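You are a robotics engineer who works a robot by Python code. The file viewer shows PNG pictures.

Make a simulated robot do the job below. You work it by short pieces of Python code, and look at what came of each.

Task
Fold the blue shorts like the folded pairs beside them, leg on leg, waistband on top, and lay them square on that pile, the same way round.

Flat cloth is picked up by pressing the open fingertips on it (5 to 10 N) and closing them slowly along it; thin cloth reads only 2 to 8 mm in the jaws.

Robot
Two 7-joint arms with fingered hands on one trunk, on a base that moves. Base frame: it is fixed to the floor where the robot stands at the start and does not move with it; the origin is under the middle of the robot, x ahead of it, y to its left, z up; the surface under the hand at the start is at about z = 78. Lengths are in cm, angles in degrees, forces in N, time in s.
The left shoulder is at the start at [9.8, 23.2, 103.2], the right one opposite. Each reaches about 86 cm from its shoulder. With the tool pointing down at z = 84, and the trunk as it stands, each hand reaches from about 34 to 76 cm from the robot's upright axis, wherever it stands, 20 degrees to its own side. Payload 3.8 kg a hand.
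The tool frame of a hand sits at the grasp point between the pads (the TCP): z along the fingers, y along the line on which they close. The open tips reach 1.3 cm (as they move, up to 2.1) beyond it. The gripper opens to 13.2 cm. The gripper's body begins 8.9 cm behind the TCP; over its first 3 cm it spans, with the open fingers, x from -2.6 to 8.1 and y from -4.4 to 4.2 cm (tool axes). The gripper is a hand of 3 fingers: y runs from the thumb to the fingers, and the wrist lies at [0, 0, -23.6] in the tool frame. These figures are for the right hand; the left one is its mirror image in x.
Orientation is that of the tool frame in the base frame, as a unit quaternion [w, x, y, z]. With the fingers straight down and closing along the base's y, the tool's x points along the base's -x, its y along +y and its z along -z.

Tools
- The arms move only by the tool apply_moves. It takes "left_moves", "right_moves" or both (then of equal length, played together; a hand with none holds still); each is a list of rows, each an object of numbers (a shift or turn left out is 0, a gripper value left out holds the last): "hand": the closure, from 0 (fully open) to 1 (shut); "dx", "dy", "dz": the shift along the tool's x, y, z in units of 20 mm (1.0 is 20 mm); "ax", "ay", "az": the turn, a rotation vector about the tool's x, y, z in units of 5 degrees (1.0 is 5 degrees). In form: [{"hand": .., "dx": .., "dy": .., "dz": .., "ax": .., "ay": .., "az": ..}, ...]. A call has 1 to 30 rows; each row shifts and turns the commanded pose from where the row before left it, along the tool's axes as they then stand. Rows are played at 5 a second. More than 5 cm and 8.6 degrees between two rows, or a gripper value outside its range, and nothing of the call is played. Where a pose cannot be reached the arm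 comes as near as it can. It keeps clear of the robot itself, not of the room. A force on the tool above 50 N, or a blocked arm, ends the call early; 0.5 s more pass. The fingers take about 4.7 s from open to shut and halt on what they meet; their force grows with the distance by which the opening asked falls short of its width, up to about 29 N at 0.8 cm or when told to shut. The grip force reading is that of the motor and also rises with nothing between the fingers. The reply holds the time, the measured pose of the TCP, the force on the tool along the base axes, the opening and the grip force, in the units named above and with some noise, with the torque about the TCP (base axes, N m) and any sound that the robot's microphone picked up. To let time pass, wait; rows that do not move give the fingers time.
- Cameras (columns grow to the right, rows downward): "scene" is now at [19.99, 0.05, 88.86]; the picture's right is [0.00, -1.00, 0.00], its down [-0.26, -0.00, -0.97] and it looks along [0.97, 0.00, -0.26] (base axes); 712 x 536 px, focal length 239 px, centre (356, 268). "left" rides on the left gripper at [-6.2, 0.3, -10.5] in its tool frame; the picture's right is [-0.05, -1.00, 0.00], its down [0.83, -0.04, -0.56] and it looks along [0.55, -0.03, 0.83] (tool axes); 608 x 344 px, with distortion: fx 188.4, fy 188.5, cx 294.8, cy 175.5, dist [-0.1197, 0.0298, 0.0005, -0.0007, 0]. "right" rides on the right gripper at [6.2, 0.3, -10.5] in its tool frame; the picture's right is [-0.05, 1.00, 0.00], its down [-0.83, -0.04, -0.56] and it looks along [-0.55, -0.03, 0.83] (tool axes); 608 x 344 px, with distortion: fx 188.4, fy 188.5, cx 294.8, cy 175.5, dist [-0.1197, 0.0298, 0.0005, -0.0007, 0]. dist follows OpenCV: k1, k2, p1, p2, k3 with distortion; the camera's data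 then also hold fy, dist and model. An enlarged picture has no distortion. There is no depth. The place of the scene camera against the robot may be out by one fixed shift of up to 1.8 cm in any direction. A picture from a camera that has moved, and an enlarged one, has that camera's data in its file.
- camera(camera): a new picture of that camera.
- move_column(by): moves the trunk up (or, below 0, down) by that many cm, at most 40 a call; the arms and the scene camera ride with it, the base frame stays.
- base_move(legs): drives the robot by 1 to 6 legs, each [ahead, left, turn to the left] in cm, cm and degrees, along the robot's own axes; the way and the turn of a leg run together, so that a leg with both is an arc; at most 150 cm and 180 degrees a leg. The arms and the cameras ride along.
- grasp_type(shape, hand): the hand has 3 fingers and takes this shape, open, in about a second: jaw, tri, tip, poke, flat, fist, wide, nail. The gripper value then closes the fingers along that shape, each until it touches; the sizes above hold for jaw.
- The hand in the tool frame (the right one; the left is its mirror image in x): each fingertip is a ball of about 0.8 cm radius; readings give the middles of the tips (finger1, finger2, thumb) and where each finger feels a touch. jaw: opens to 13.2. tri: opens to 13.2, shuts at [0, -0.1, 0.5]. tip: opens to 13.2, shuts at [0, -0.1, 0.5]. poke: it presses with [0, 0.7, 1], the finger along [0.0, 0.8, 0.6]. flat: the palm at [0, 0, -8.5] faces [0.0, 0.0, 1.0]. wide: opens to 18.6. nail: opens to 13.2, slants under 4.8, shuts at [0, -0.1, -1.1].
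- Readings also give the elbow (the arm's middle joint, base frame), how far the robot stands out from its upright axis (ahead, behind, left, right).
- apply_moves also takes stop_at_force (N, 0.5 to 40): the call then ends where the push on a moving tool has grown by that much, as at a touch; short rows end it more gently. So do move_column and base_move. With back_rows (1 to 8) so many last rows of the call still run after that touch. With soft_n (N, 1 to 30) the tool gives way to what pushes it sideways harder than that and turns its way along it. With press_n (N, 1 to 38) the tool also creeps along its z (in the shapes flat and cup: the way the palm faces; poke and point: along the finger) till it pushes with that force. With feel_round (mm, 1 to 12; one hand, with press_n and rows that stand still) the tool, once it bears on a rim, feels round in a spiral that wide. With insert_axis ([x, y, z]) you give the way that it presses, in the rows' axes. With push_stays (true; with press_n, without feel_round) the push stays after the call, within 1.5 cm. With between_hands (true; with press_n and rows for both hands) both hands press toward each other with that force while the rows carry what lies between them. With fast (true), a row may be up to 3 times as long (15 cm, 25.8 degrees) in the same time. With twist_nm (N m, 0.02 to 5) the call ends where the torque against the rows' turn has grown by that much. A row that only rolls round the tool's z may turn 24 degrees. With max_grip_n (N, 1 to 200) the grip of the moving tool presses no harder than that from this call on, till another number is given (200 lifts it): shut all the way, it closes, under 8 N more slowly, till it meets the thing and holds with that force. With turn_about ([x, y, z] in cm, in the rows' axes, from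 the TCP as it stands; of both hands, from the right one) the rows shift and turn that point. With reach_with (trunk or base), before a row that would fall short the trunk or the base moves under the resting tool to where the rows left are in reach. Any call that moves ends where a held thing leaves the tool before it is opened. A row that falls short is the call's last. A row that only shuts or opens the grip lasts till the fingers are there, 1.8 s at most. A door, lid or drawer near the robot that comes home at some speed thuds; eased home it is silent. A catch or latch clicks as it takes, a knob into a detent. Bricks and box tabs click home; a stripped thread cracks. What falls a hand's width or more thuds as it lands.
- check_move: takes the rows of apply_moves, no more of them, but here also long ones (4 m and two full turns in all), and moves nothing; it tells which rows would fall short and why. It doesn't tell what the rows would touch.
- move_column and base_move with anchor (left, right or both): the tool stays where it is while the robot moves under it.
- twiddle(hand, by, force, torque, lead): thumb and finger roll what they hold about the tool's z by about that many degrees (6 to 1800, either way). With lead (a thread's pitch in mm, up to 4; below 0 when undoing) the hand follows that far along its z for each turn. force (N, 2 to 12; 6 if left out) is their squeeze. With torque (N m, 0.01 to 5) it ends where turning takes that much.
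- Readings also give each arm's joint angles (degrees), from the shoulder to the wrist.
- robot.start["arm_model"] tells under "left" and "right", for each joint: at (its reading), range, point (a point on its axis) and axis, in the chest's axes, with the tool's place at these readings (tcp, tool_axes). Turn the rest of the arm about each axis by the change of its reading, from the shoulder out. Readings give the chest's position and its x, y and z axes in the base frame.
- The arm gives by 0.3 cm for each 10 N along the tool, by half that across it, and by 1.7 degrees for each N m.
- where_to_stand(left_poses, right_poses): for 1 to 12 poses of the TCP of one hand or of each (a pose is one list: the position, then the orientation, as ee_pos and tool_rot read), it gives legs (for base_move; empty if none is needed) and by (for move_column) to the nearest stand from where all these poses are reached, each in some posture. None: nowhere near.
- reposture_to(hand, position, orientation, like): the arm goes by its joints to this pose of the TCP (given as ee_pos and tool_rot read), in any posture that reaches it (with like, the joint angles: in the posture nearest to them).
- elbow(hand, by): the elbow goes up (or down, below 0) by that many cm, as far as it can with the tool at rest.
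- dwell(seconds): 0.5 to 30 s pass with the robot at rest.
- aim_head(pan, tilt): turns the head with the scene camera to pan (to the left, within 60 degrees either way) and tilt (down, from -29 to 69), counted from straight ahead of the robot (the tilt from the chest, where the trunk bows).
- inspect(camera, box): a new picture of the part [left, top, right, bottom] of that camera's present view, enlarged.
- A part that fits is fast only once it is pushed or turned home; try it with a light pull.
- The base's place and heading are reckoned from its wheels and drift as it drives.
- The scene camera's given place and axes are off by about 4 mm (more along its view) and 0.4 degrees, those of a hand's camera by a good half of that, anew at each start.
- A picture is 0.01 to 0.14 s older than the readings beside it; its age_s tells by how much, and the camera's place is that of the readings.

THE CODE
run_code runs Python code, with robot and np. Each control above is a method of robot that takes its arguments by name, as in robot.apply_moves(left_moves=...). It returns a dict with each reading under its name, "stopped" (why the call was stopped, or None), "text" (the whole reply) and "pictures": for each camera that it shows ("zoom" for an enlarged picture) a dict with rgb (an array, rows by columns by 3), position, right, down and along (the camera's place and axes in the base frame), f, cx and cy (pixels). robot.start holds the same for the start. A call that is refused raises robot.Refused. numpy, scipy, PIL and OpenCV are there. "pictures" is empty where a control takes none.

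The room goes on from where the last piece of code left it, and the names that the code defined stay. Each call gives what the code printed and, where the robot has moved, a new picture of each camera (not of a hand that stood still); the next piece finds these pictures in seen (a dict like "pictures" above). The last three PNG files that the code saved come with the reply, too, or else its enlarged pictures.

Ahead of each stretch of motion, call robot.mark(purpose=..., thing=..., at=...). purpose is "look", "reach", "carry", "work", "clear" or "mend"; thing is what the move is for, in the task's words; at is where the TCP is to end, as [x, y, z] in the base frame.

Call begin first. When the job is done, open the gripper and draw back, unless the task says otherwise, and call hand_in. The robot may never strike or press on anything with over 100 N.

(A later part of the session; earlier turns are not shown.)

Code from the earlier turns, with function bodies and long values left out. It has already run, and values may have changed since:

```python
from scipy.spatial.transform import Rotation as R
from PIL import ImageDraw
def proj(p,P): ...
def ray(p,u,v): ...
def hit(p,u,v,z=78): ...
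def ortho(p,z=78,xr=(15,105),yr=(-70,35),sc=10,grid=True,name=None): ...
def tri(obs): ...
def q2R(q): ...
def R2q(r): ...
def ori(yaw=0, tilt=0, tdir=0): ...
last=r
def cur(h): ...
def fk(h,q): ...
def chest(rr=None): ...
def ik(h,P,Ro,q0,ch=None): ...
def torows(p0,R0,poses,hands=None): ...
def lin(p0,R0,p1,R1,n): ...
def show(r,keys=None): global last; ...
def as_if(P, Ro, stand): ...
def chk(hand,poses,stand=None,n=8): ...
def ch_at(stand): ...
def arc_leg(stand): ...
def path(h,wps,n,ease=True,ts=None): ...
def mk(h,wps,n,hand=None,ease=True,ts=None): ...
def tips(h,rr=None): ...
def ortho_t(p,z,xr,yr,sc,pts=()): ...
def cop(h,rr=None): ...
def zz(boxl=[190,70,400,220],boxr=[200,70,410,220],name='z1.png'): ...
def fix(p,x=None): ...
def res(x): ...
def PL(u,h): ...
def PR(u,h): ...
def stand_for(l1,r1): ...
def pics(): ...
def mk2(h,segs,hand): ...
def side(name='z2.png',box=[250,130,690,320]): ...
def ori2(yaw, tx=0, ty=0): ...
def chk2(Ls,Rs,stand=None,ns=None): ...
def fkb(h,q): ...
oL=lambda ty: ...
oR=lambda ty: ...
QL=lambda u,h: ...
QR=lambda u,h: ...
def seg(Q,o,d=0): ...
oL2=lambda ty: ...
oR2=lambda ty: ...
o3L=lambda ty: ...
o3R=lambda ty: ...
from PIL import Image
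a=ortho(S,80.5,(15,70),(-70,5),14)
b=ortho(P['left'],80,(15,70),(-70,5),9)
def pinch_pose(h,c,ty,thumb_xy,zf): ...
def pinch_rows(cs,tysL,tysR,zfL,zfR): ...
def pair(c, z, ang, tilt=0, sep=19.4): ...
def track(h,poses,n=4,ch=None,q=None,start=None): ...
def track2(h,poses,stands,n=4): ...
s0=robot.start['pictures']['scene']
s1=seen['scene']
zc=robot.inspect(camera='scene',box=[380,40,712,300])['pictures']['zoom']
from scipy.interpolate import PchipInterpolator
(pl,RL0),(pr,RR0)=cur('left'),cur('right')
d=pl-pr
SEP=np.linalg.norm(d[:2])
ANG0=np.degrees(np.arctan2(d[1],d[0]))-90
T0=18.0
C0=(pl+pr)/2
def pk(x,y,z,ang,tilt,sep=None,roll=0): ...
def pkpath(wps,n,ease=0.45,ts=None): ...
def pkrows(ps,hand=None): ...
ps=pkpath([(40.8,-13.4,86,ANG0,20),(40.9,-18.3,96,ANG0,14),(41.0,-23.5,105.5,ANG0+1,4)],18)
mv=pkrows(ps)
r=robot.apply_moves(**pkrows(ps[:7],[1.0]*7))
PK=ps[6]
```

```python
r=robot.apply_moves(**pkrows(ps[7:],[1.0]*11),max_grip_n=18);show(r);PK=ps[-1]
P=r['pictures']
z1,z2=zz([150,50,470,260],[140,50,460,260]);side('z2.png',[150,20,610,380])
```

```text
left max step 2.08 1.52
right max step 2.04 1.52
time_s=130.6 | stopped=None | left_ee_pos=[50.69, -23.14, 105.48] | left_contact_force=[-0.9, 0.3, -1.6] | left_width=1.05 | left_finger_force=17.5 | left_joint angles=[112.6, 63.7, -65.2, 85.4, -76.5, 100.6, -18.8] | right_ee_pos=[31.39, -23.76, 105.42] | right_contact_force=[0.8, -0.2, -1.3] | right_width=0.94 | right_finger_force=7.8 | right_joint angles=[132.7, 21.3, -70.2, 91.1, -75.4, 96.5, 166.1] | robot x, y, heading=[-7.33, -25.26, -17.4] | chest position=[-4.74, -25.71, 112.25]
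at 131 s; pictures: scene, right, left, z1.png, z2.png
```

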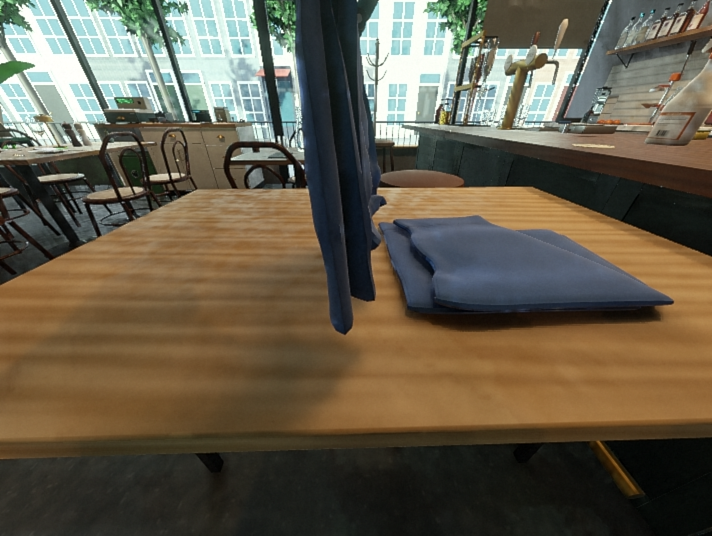

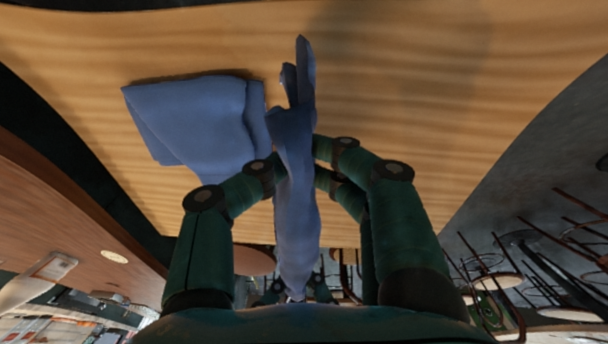

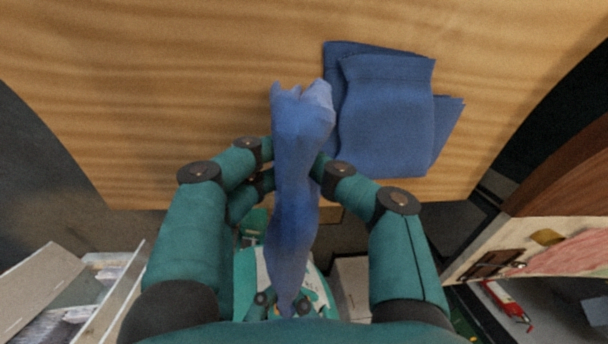

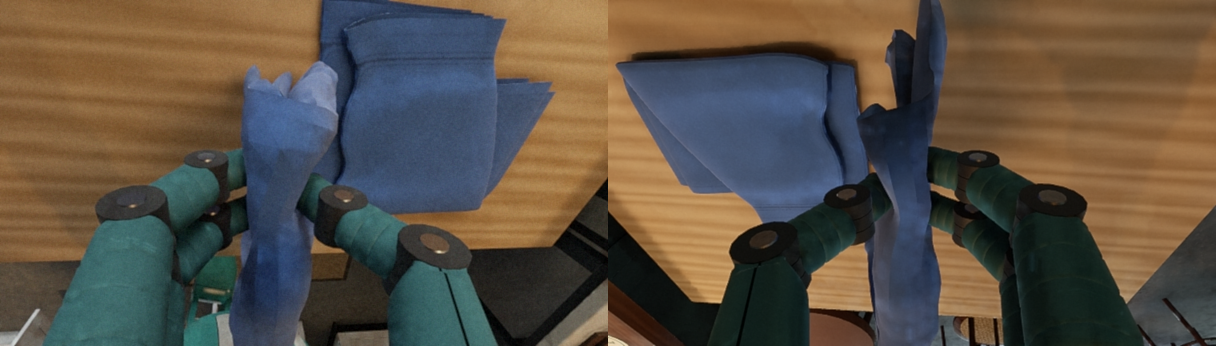

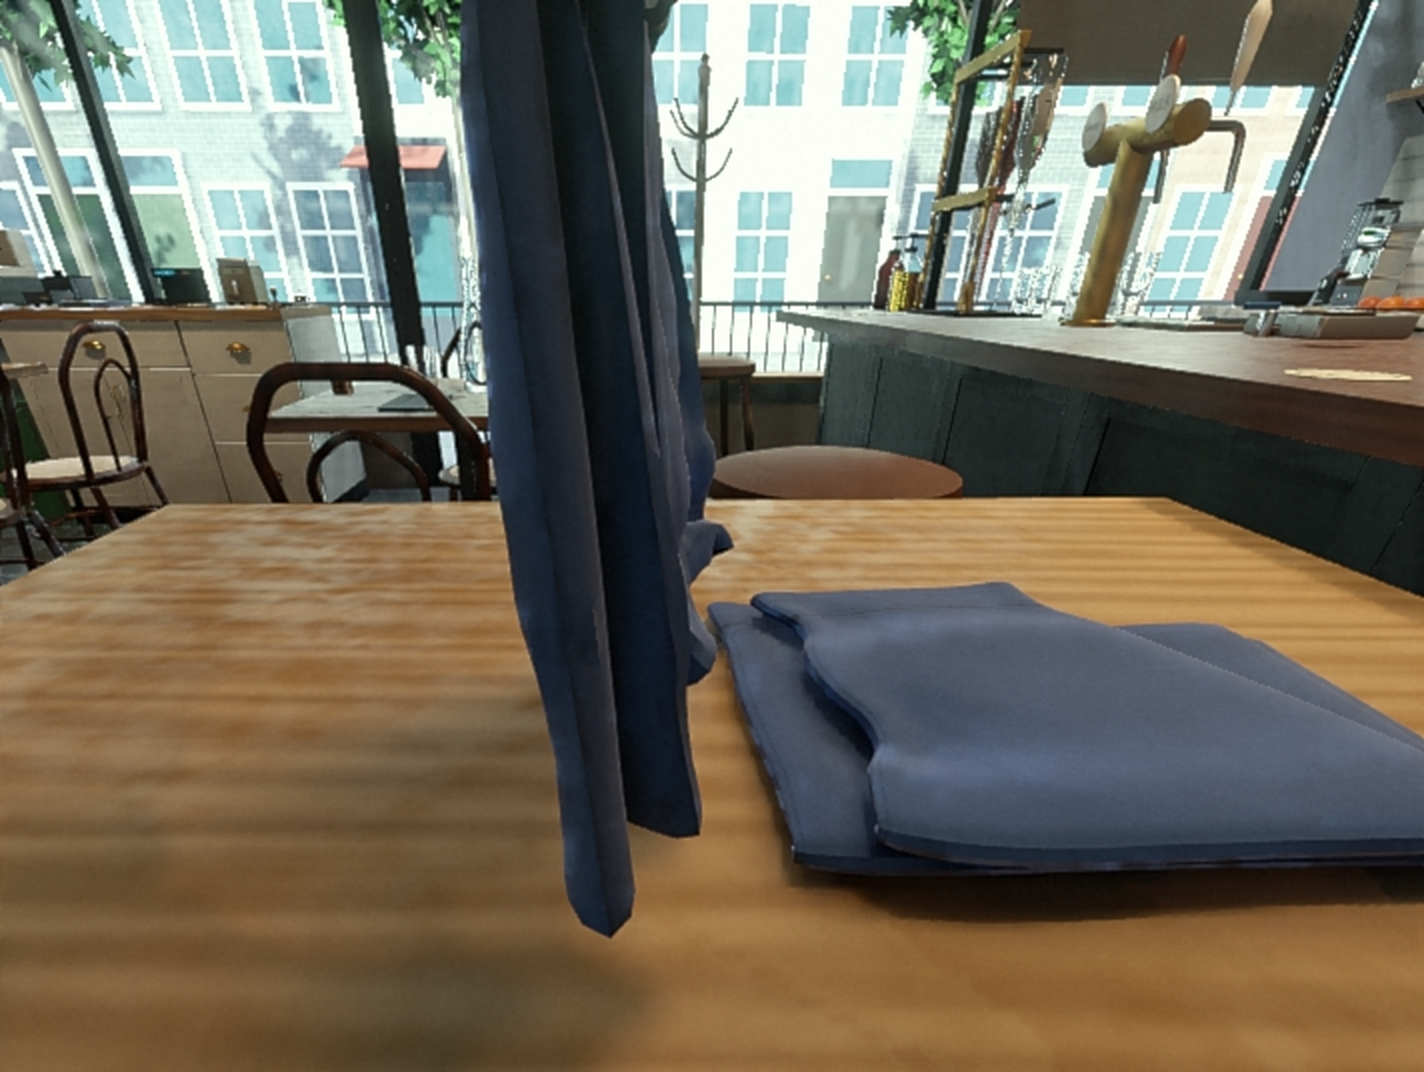

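```python
zf=robot.inspect(camera='left',box=[220,180,560,344])['pictures']['zoom']
Image.fromarray(zf['rgb']).resize((zf['rgb'].shape[1]*2,zf['rgb'].shape[0]*2),Image.LANCZOS).save('a.png')
PL=P['left'];PR=P['right'];PS=fix(P['scene'])
ortho(PL,0,(-120,60),(-160,40),4,name='b.png')
a=ortho(PL,80.5,(20,70),(-70,-20),14);b=ortho(PR,80.5,(20,70),(-70,-20),14)
Image.fromarray(np.hstack([a,b])).save('c.png')
```

```text
Traceback (most recent call last):
  File "code78", line 3, in <module>
    PL=P['left'];PR=P['right'];PS=fix(P['scene'])
       ~^^^^^^^^
KeyError: 'left'
at 133 s; pictures: a.png
```

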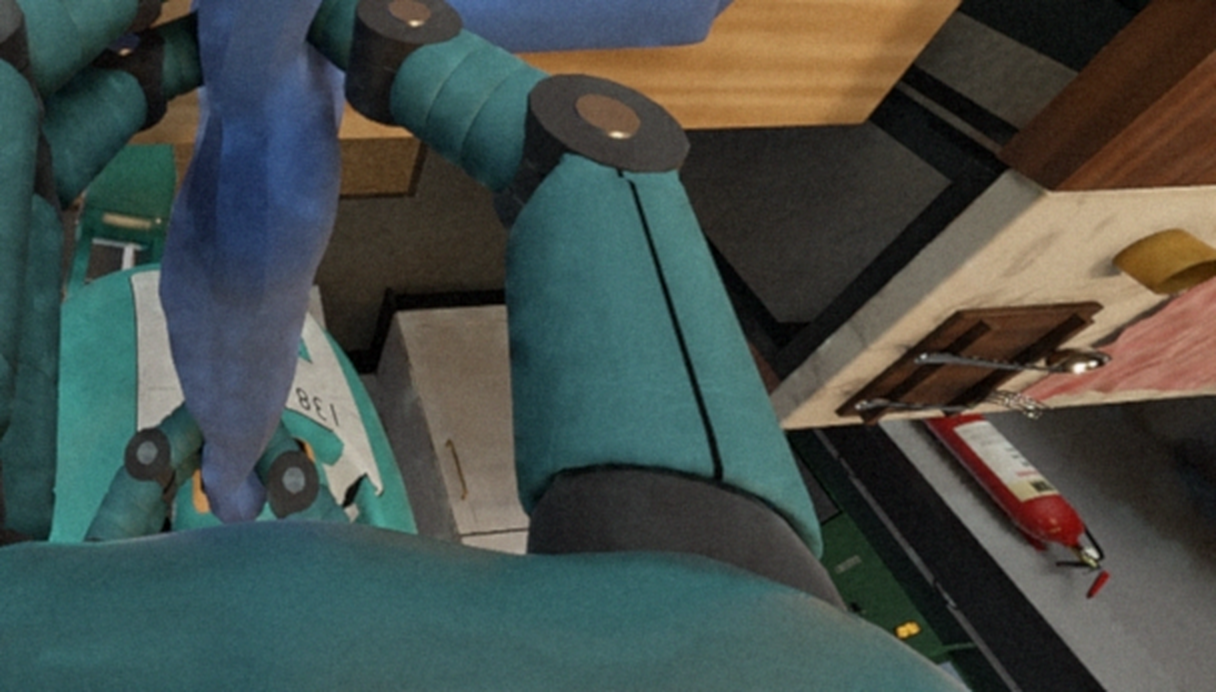

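```python
PL=seen['left'];PR=seen['right'];PS=fix(seen['scene'])
def ortho2(p,z,xr,yr,sc):
    im=ortho(p,z,xr,yr,sc,grid=False);I=Image.fromarray(im);d=ImageDraw.Draw(I,'RGBA')
    for x in range(int(np.ceil(xr[0]/20))*20,int(xr[1])+1,20):
        r_=(xr[1]-x)*sc;d.line([(0,r_),(I.width,r_)],fill=(255,255,255,70));d.text((2,r_),str(x),fill=(255,255,0))
    for y in range(int(np.ceil(yr[0]/20))*20,int(yr[1])+1,20):
        c=(yr[1]-y)*sc;d.line([(c,0),(c,I.height)],fill=(255,255,255,70));d.text((c,2),str(y),fill=(255,255,0))
    return np.array(I)
A=ortho2(PL,0,(-160,40),(-170,30),3.5);B=ortho2(PL,85,(-160,40),(-170,30),3.5)
A=np.clip(255*(A/255.)**0.65,0,255).astype(np.uint8)
Image.fromarray(np.hstack([A,B])).save('b.png')
a=ortho(PL,80.5,(20,70),(-70,-20),14);b=ortho(PR,80.5,(20,70),(-70,-20),14)
Image.fromarray(np.hstack([a,b])).save('c.png')
```

```text
at 133 s; pictures: b.png, c.png
```

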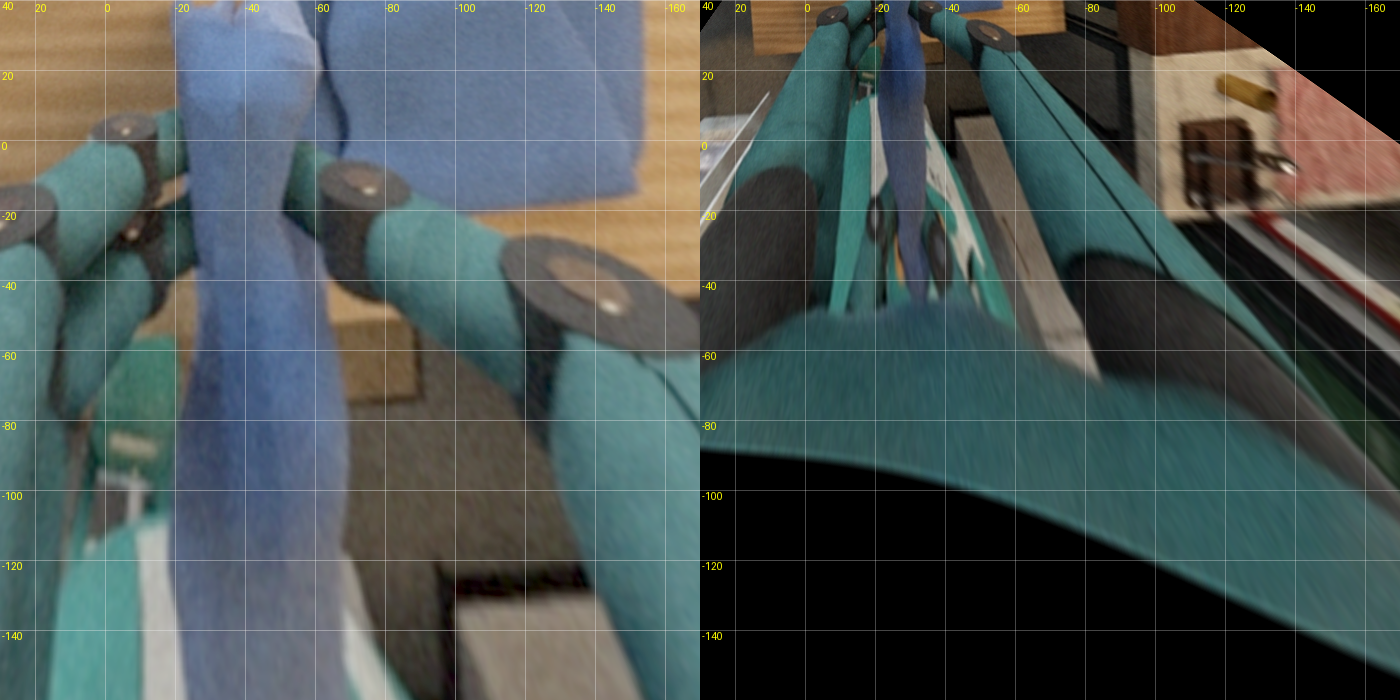

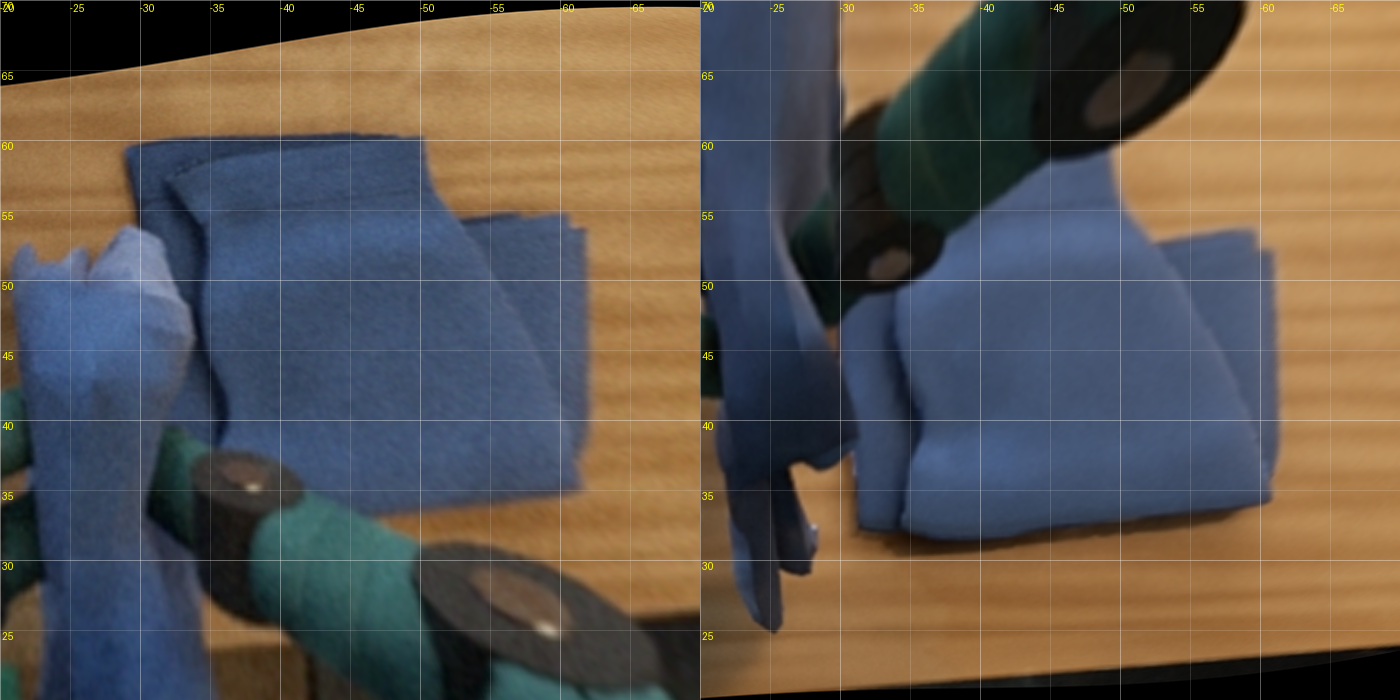

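```python
S0=np.array(last['robot x, y, heading'],float)
key=[(48,-33,107,-42,12),(58,-44.5,105,6,22),(52,-45.2,95,6,33),(38,-47,84,6,52),(32,-47.7,85.5,6,52),(31,-47.8,95,6,35)]
Ls=[pk(*k)[0] for k in key];Rs=[pk(*k)[1] for k in key]
for st in [tuple(S0),(-16,-25,-17.4),(-16,-32,-12),(-15,-38,-5),(-15,-44,2),(-14,-48,6)]:
    sts=[(S0+st)/2]+[st]*5
    La=[as_if(*p,s) for p,s in zip(Ls,sts)];Ra=[as_if(*p,s) for p,s in zip(Rs,sts)]
    print(st,chk2(La,Ra,None,[5,5,4,6,3,3]))
for st in [(-16,-32,-12),(-15,-44,2)]:
    sts=[(S0+st)/2]+[st]*5
    print(st);track2('left',Ls,sts);track2('right',Rs,sts)
```

```text
(np.float64(-7.33), np.float64(-25.26), np.float64(-17.4)) every row is in reach
(-16, -25, -17.4) right hand would fall short: row 9, 10, 11, 12 (row 9: the arm is stretched; short by 2.6 cm and 5.0 degrees; another posture of the arm reaches the last pose; with reach
(-16, -32, -12) right hand would fall short: row 10, 11 (row 10: the arm is stretched; short by 4.7 cm and 9.0 degrees; another posture of the arm reaches the last pose; with reach_with 
(-15, -38, -5) every row is in reach
(-15, -44, 2) right hand would fall short: row 20, 21, 22, 23 (row 20: joint 5 at its end (1 is at the shoulder); short by 0.6 cm and 1.0 degrees; another posture of the arm reaches th
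(-14, -48, 6) right hand would fall short: row 20, 21, 22, 23, 24, 25 (row 20: joint 5 at its end (1 is at the shoulder); short by 1.2 cm and 1.0 degrees; another posture of the arm re
(-16, -32, -12)
left [ 54.5 -25.8 107. ] [116.  58. -68.  71. -84.  93.  15.] 0.0 0.0 elbow [ 32.  -0. 122.] wrist [ 51. -22. 130.]
left [ 57.  -34.9 105. ] [ 121.   36.  -76.   47. -100.   87.   58.] 0.0 0.0 elbow [ 27. -15. 121.] wrist [ 48. -36. 127.]
left [ 51.  -35.6  95. ] [ 112.   45.  -82.   86. -116.   81.   89.] 0.0 0.0 elbow [ 28.  -9. 117.] wrist [ 38. -37. 115.]
left [ 37.  -37.4  84. ] [ 102.   33.  -96.  113. -148.  101.  128.] 0.0 0.0 elbow [ 28. -13. 109.] wrist [ 18. -39.  98.]
left [ 31.  -38.1  85.5] [ 102.   28.  -94.  120. -145.  112.  134.] 0.0 0.0 elbow [ 28. -16. 108.] wrist [ 12. -40. 100.]
left [ 30.  -38.2  95. ] [ 108.   37.  -73.  121. -119.  109.  123.] 0.0 0.0 elbow [ 28. -12. 114.] wrist [ 16. -39. 114.]
right [ 41.5 -40.2 107. ] [126.  36. -72.  80. -86.  95.  94.] 0.0 0.0 elbow [ 18. -62. 124.] wrist [ 36. -39. 130.]
right [ 59.  -54.1 105. ] [123.  21. -83.  11. -73.  75.  -7.] 2.18 3.2 elbow [ 18. -57. 120.] wrist [ 51. -58. 127.]
right [ 53.  -54.8  95. ] [114.  17. -52.   4. -99.  69. -16.] 5.04 7.1 elbow [ 18. -56. 116.] wrist [ 41. -59. 115.]
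right [ 39.  -56.6  84. ] [  93.   21.   11.    4. -130.   59.  -54.] 18.04 22.8 elbow [ 17. -64. 106.] wrist [ 21. -61.  98.]
right [ 33.  -57.3  85.5] [  91.   27.   10.    4. -124.   69.  -61.] 21.22 29.7 elbow [ 16. -67. 106.] wrist [ 15. -62. 100.]
right [ 32.  -57.4  95. ] [ 114.   23.    5.    4. -152.   93.  -25.] 18.16 27.3 elbow [ 18. -62. 118.] wrist [ 19. -61. 114.]
(-15, -44, 2)
left [ 54.5 -25.8 107. ] [116.  55. -68.  67. -83.  93.   8.] 0.0 0.0 elbow [ 29.  -3. 121.] wrist [ 51. -22. 130.]
left [ 57.  -34.9 105. ] [122.  30. -75.  42. -97.  83.  45.] 0.0 0.0 elbow [ 23. -20. 121.] wrist [ 48. -36. 127.]
left [ 51.  -35.6  95. ] [ 111.   43.  -80.   86. -116.   75.   78.] 0.0 0.0 elbow [ 22. -11. 117.] wrist [ 38. -37. 115.]
left [ 37.  -37.4  84. ] [  97.   39.  -94.  120. -158.   94.  117.] 0.0 0.0 elbow [ 22. -11. 108.] wrist [ 18. -39.  98.]
left [ 31.  -38.1  85.5] [  97.   36.  -93.  130. -157.  106.  122.] 0.0 0.0 elbow [ 22. -13. 107.] wrist [ 12. -40. 100.]
left [ 30.  -38.2  95. ] [ 105.   44.  -72.  130. -122.  103.  111.] 0.0 0.0 elbow [ 22. -10. 114.] wrist [ 16. -39. 114.]
right [ 41.5 -40.2 107. ] [126.  37. -72.  83. -86.  97. 103.] 0.0 0.0 elbow [ 23. -65. 124.] wrist [ 36. -39. 130.]
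right [ 59.  -54.1 105. ] [118.  39. -71.  43. -90.  80.  20.] 0.0 0.0 elbow [ 24. -71. 120.] wrist [ 51. -58. 127.]
right [ 53.  -54.8  95. ] [ 103.   57.  -74.   89. -109.   63.   50.] 0.0 0.0 elbow [ 22. -82. 115.] wrist [ 41. -59. 115.]
right [ 39.  -56.6  84. ] [  60.   61.  -55.  128. -162.   70.   72.] 0.47 1.7 elbow [ 12. -90. 100.] wrist [ 21. -61.  98.]
right [ 33.  -57.3  85.5] [  54.   64.  -50.  141. -162.   78.   72.] 0.83 2.6 elbow [ 10. -91.  99.] wrist [ 15. -62. 100.]
right [ 32.  -57.4  95. ] [  60.   48.  -21.  139. -131.  109.   57.] 0.0 0.0 elbow [ 15. -85.  96.] wrist [ 19. -61. 114.]
at 135 s; pictures: scene
```

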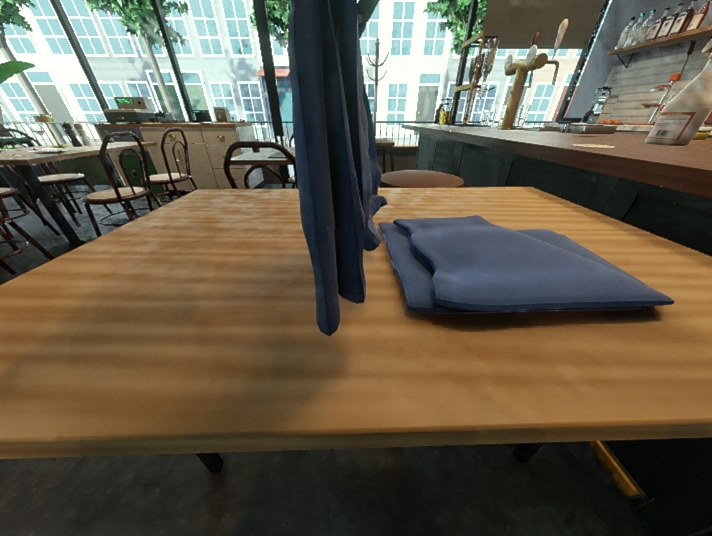

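```python
P=pics()
zs=robot.inspect(camera='scene',box=[250,150,450,350])['pictures']['zoom']
zr=robot.inspect(camera='right',box=[230,15,370,155])['pictures']['zoom']
zl=robot.inspect(camera='left',box=[235,50,375,190])['pictures']['zoom']
def gridim(z,step=50,gam=0.7):
    im=np.clip(255*(z['rgb']/255.)**gam,0,255).astype(np.uint8);I=Image.fromarray(im);d=ImageDraw.Draw(I,'RGBA')
    for u in range(0,I.width,step): d.line([(u,0),(u,I.height)],fill=(255,255,255,40));d.text((u+2,2),str(u),fill=(255,255,0))
    for v in range(0,I.height,step): d.line([(0,v),(I.width,v)],fill=(255,255,255,40));d.text((2,v+2),str(v),fill=(255,255,0))
    return I
gridim(zs).save('a.png');gridim(zr).save('b.png');gridim(zl).save('c.png')
print(zs['rgb'].shape,zr['rgb'].shape)
for t in (10,15,20):
    k=[(48,-33,107,-42,10),(58,-44.3,104,6,t),(58,-44.3,100,6,t)]
    print(t,chk2([pk(*q)[0] for q in k],[pk(*q)[1] for q in k],None,[6,6,3]))
```

```text
(536, 712, 3) (346, 608, 3)
10 right hand would fall short: row 12 (row 12: the arm is stretched; short by 2.5 cm and 5.0 degrees; no clear posture reaches the last pose from here; it does with the bas
15 right hand would fall short: row 12 (row 12: the arm is stretched; short by 0.4 cm and 1.0 degrees; another posture of the arm reaches the last pose; with reach_with the 
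20 every row is in reach
at 135 s; pictures: scene, a.png, b.png, c.png
```

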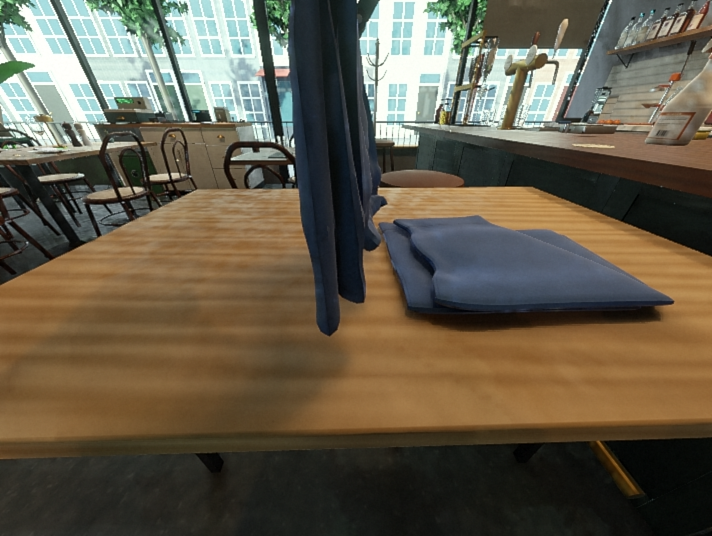

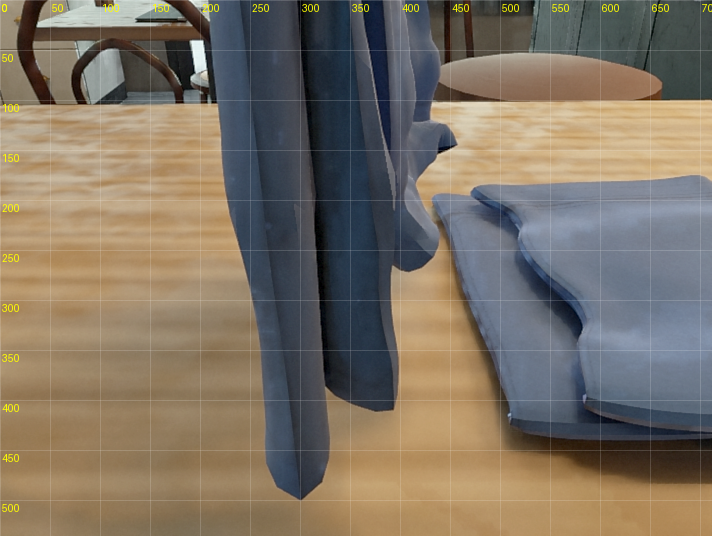

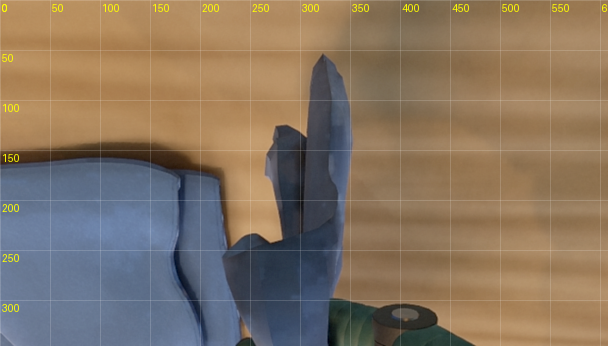

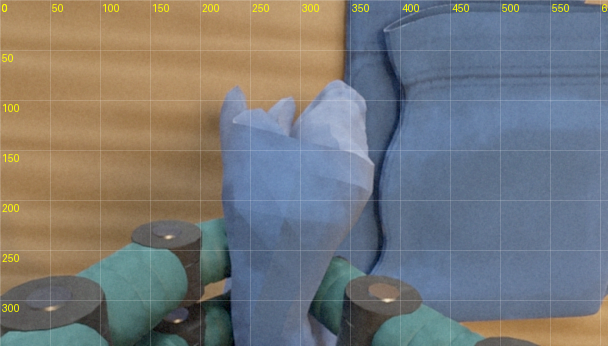

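```python
Zs=fix(zs)
print('hem1',tri([(Zs,301,499),(zr,323,55)]));print('hem2',tri([(Zs,394,409),(zr,276,126)]))
def atx(p,u,v,x):
    d=ray(p,u,v);o=np.array(p['position']);return (o+d*(x-o[0])/d[0]).round(1)
for x in (35,37,39): print('waist outer',atx(Zs,410,271,x))
for x in (52,54,56): print('waist centre tip',atx(Zs,456,145,x),atx(Zs,410,170,x))
for z in (85,87,89): print('left cam',hit(zl,238,87,z).round(1),hit(zl,288,97,z).round(1),hit(zl,340,80,z).round(1))
print(cur('left')[0],cur('right')[0])
```

```text
hem1 (array([ 24.61, -24.04,  83.15]), [0.16, 0.16])
hem2 (array([ 28.33, -26.66,  83.49]), [0.11, 0.11])
waist outer [ 35.  -27.2  85.1]
waist outer [ 37.  -27.3  84.1]
waist outer [ 39.  -27.3  83. ]
waist centre tip [ 52.  -30.1  85.2] [ 52.  -27.3  83.5]
waist centre tip [ 54.  -30.2  84.6] [ 54.  -27.3  82.8]
waist centre tip [ 56.  -30.4  84. ] [ 56.  -27.3  82.1]
left cam [ 53.1 -22.1  85. ] [ 52.9 -25.3  85. ] [ 54.2 -28.5  85. ]
left cam [ 53.3 -22.1  87. ] [ 53.1 -25.1  87. ] [ 54.4 -28.1  87. ]
left cam [ 53.6 -22.   89. ] [ 53.4 -24.9  89. ] [ 54.6 -27.6  89. ]
[ 50.69 -23.14 105.48] [ 31.39 -23.76 105.42]
at 135 s; pictures: none, as the robot has not moved
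```

```python
AX=np.array([np.cos(np.radians(6)),np.sin(np.radians(6))]);NX=np.array([-AX[1],AX[0]]);O=np.array([37.3,-46.5])
def st(s,z,tilt,t=0,ang=6,sep=None):
    c=O+AX*s+NX*t
    return (c[0],c[1],z,ang,tilt,SEP if sep is None else sep,0)
ps=pkpath([(48.3,-33.3,106.6,-42,11),st(19.5,105,18)],28,ease=0.75)
mv=pkrows(ps,[1.0]*28)
t=robot.check_move(**mv)['text'];print(t)
if 'every row is in reach' in t:
    robot.mark(purpose="carry",thing="folded blue shorts, over the pile",at=[float(v) for v in pk(*ps[-1])[1][0]])
    r=robot.apply_moves(**mv);show(r);PK=ps[-1]
    z1,z2=zz([150,20,470,230],[140,20,460,230]);side('z2.png',[300,60,712,380])
```

```text
left max step 0.78 4.85
right max step 2.13 4.85
every row is in reach
left fingertips at the last pose, as now bent (base frame): [[54.6, -33.8, 104.1], [54.9, -36.2, 104.2], [56.8, -34.7, 105.1]]
right fingertips at the last pose, as now bent (base frame): [[57.1, -55.3, 104.1], [56.6, -52.9, 104.3], [58.9, -53.7, 105.1]]
time_s=140.8 | stopped=None | left_ee_pos=[55.75, -35.05, 105.06] | left_contact_force=[0.5, -4.8, -1.5] | left_width=0.91 | left_finger_force=18.4 | left_joint angles=[121.9, 43.8, -75.9, 73.2, -94.4, 93.9, 81.3] | right_ee_pos=[57.76, -53.67, 104.94] | right_contact_force=[-0.6, 4.9, -1.1] | right_width=0.77 | right_finger_force=17.9 | right_joint angles=[118.1, 34.2, -65.4, 38.4, -87.3, 86.5, 1.4] | robot x, y, heading=[-7.32, -25.26, -17.4] | chest position=[-4.69, -25.73, 112.13]
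at 141 s; pictures: scene, right, left, z1.png, z2.png
```

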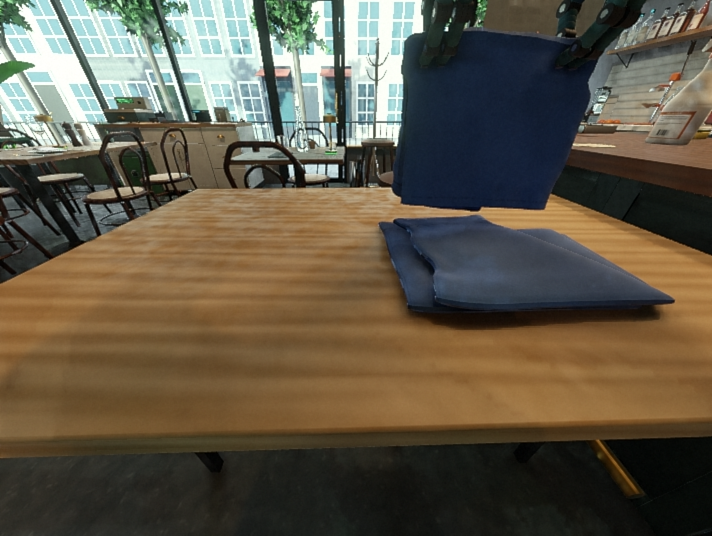

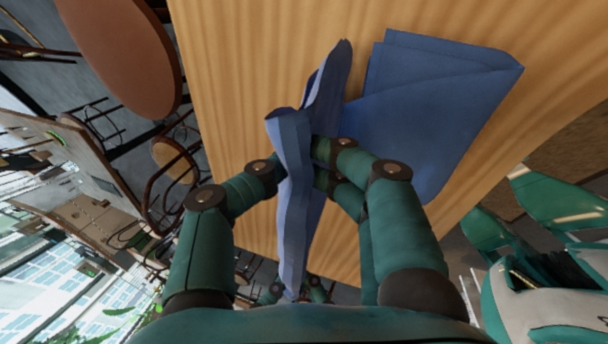

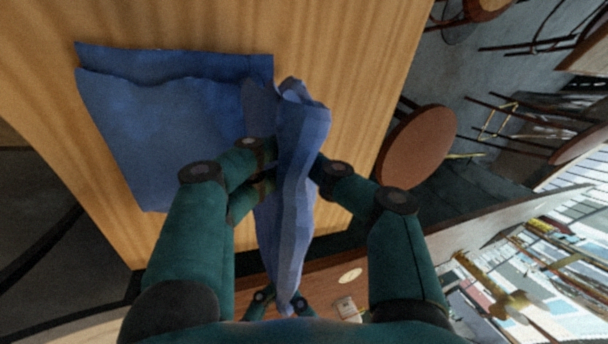

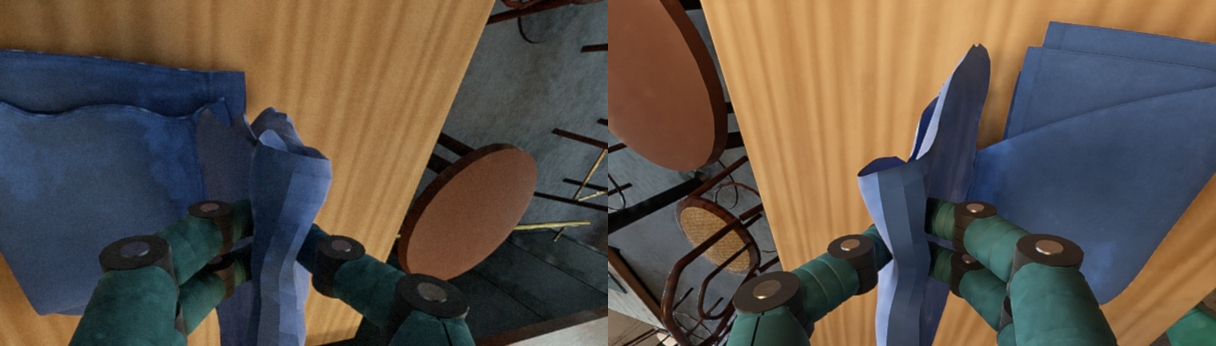

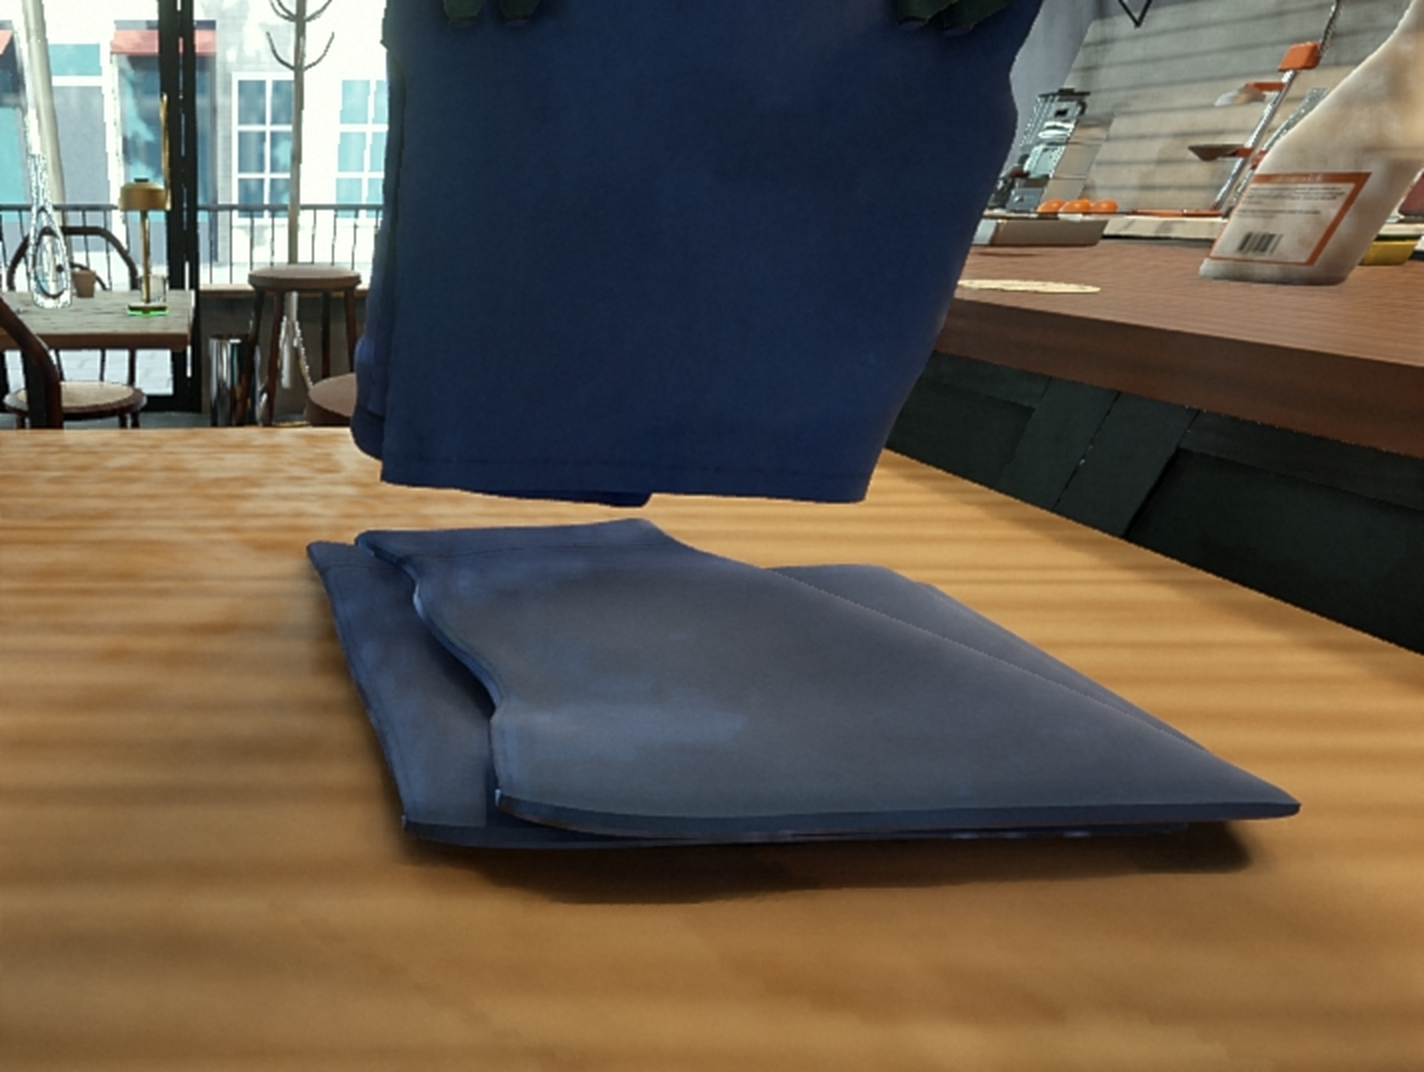

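```python
zs=robot.inspect(camera='scene',box=[370,150,590,300])['pictures']['zoom']
zr=robot.inspect(camera='right',box=[260,10,440,140])['pictures']['zoom']
zl=robot.inspect(camera='left',box=[190,30,350,150])['pictures']['zoom']
gridim(zs,gam=0.6).save('a.png');gridim(zr,gam=0.6).save('b.png');gridim(zl,gam=0.55).save('c.png')
Zs=fix(zs)
```

```text
at 142 s; pictures: a.png, b.png, c.png
```

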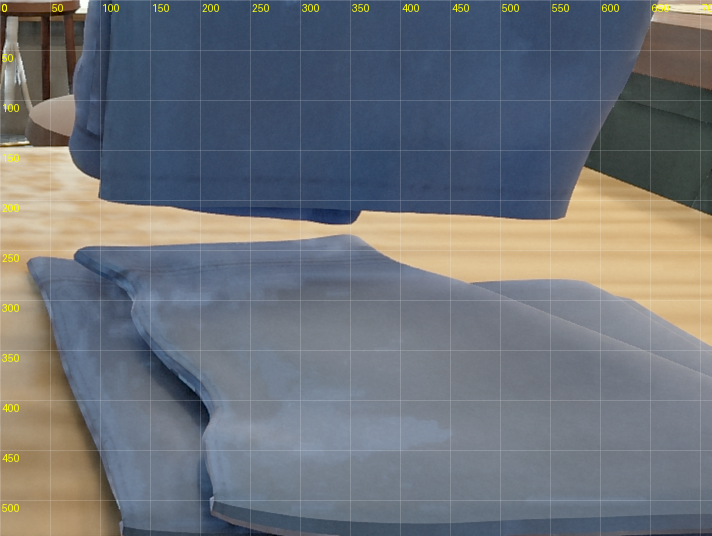

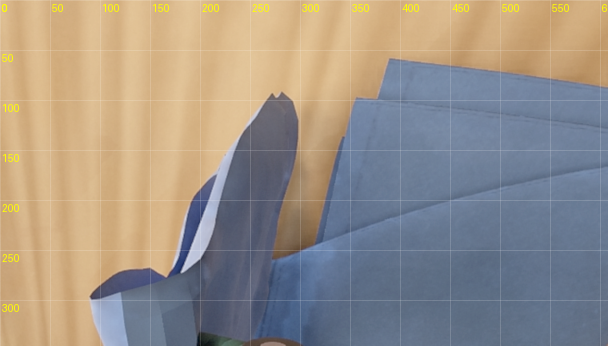

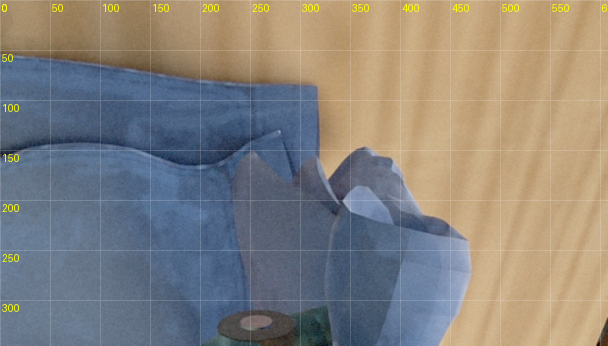

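```python
def sl(p): p=np.array(p);return np.round([ (p[:2]-O)@AX,(p[:2]-O)@NX,p[2]],1)
for name,obs in [('hem1 outer',[(Zs,565,217),(zr,281,92)]),('hem1 inner',[(Zs,99,198),(zl,251,152)]),('waist centre',[(Zs,72,160),(zl,364,148)]),
 ('pile lower far-left',[(Zs,29,259),(zl,317,87)]),('pile top far-left',[(Zs,77,249),(zl,280,130)]),('pile top hem corner',[(Zs,588,281),(zr,356,98)]),('pile top hem2',[(Zs,632,298),(zr,389,59)])]:
    X,res=tri(obs);print(name,X,res,'s,t,z',sl(X))
for x in (58,60,62): q=atx(Zs,350,223,x);print('waist outer',q,sl(q))
PL=seen['left'];PR=seen['right']
print('near-left lower',sl(hit(PL,75,42,79.3)),'near-left top',sl(hit(PL,76,69,80.3)),'near-right',sl(hit(PR,523,68,80.3)))
S=fix(seen['scene'])
print(tri([(S,407,309),(PL,75,42)]),tri([(S,434,298),(PL,76,69)]),tri([(S,674,302),(PR,524,68)]))
print(sl(cur('left')[0]),sl(cur('right')[0]))
```

```text
hem1 outer [ 58.45 -60.24  82.8 ] [0.29, 0.29] s,t,z [ 19.6 -15.9  82.8]
hem1 inner [ 55.2  -32.7   84.25] [0.03, 0.03] s,t,z [19.2 11.9 84.2]
waist centre [ 61.47 -31.53  84.72] [0.13, 0.13] s,t,z [25.6 12.4 84.7]
pile lower far-left [ 59.74 -29.11  78.81] [0.15, 0.15] s,t,z [24.1 14.9 78.8]
pile top far-left [ 57.34 -31.81  80.44] [0.2, 0.2] s,t,z [21.5 12.5 80.4]
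pile top hem corner [ 54.42 -60.34  80.37] [0.06, 0.06] s,t,z [ 15.6 -15.6  80.4]
pile top hem2 [ 53.38 -62.26  79.85] [0.07, 0.07] s,t,z [ 14.3 -17.4  79.8]
waist outer [ 58.  -48.1  82.2] [20.4 -3.8 82.2]
waist outer [ 60.  -49.   81.6] [22.3 -4.9 81.6]
waist outer [ 62.  -50.   80.9] [24.2 -6.1 80.9]
near-left lower [-2.4 15.1 79.3] near-left top [-3.3 12.2 80.3] near-right [ -3.9 -14.3  80.3]
(array([ 33.01, -31.73,  78.69]), [0.03, 0.03]) (array([ 32.91, -34.55,  80.54]), [0.14, 0.14]) (array([ 34.5 , -61.27,  79.96]), [0.14, 0.14])
[ 19.5   9.5 105.1] [ 19.6  -9.3 104.9]
at 142 s; pictures: none, as the robot has not moved
```

```python
ps=pkpath([st(18.0,102.2,20,0.5,sep=18.4),st(14,100.0,22,0.6,sep=18.3),st(10,96.6,27,0.6,sep=18.3)],13,ease=0.5)
mv=pkrows(ps,[1.0]*13)
t=robot.check_move(**mv)['text'];print(t)
if 'every row is in reach' in t:
    robot.mark(purpose="carry",thing="folded blue shorts, lay on the pile",at=[38.6,-55.2,84.0])
    r=robot.apply_moves(**mv);show(r);PK=ps[-1]
    z1,z2=zz([150,20,470,230],[140,20,460,230]);side('z2.png',[330,70,712,360])
```

```text
left max step 1.35 1.03
right max step 1.35 1.03
every row is in reach
left fingertips at the last pose, as now bent (base frame): [[45.2, -34.4, 95.6], [45.4, -36.8, 95.7], [47.2, -35.4, 96.8]]
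right fingertips at the last pose, as now bent (base frame): [[47.8, -55.5, 95.8], [47.3, -53.1, 95.8], [49.2, -54.0, 96.9]]
time_s=144.5 | stopped=None | left_ee_pos=[46.08, -35.57, 96.52] | left_contact_force=[0.5, -2.7, -1.1] | left_width=0.91 | left_finger_force=17.4 | left_joint angles=[116.8, 44.4, -80.5, 103.9, -105.6, 93.3, 110.0] | right_ee_pos=[48.14, -54.11, 96.62] | right_contact_force=[-0.4, 3.0, -0.6] | right_width=0.8 | right_finger_force=17.6 | right_joint angles=[100.2, 60.3, -64.8, 95.5, -97.3, 69.4, 29.5] | robot x, y, heading=[-7.32, -25.26, -17.4] | chest position=[-4.72, -25.74, 112.13]
at 145 s; pictures: scene, right, left, z1.png, z2.png
```

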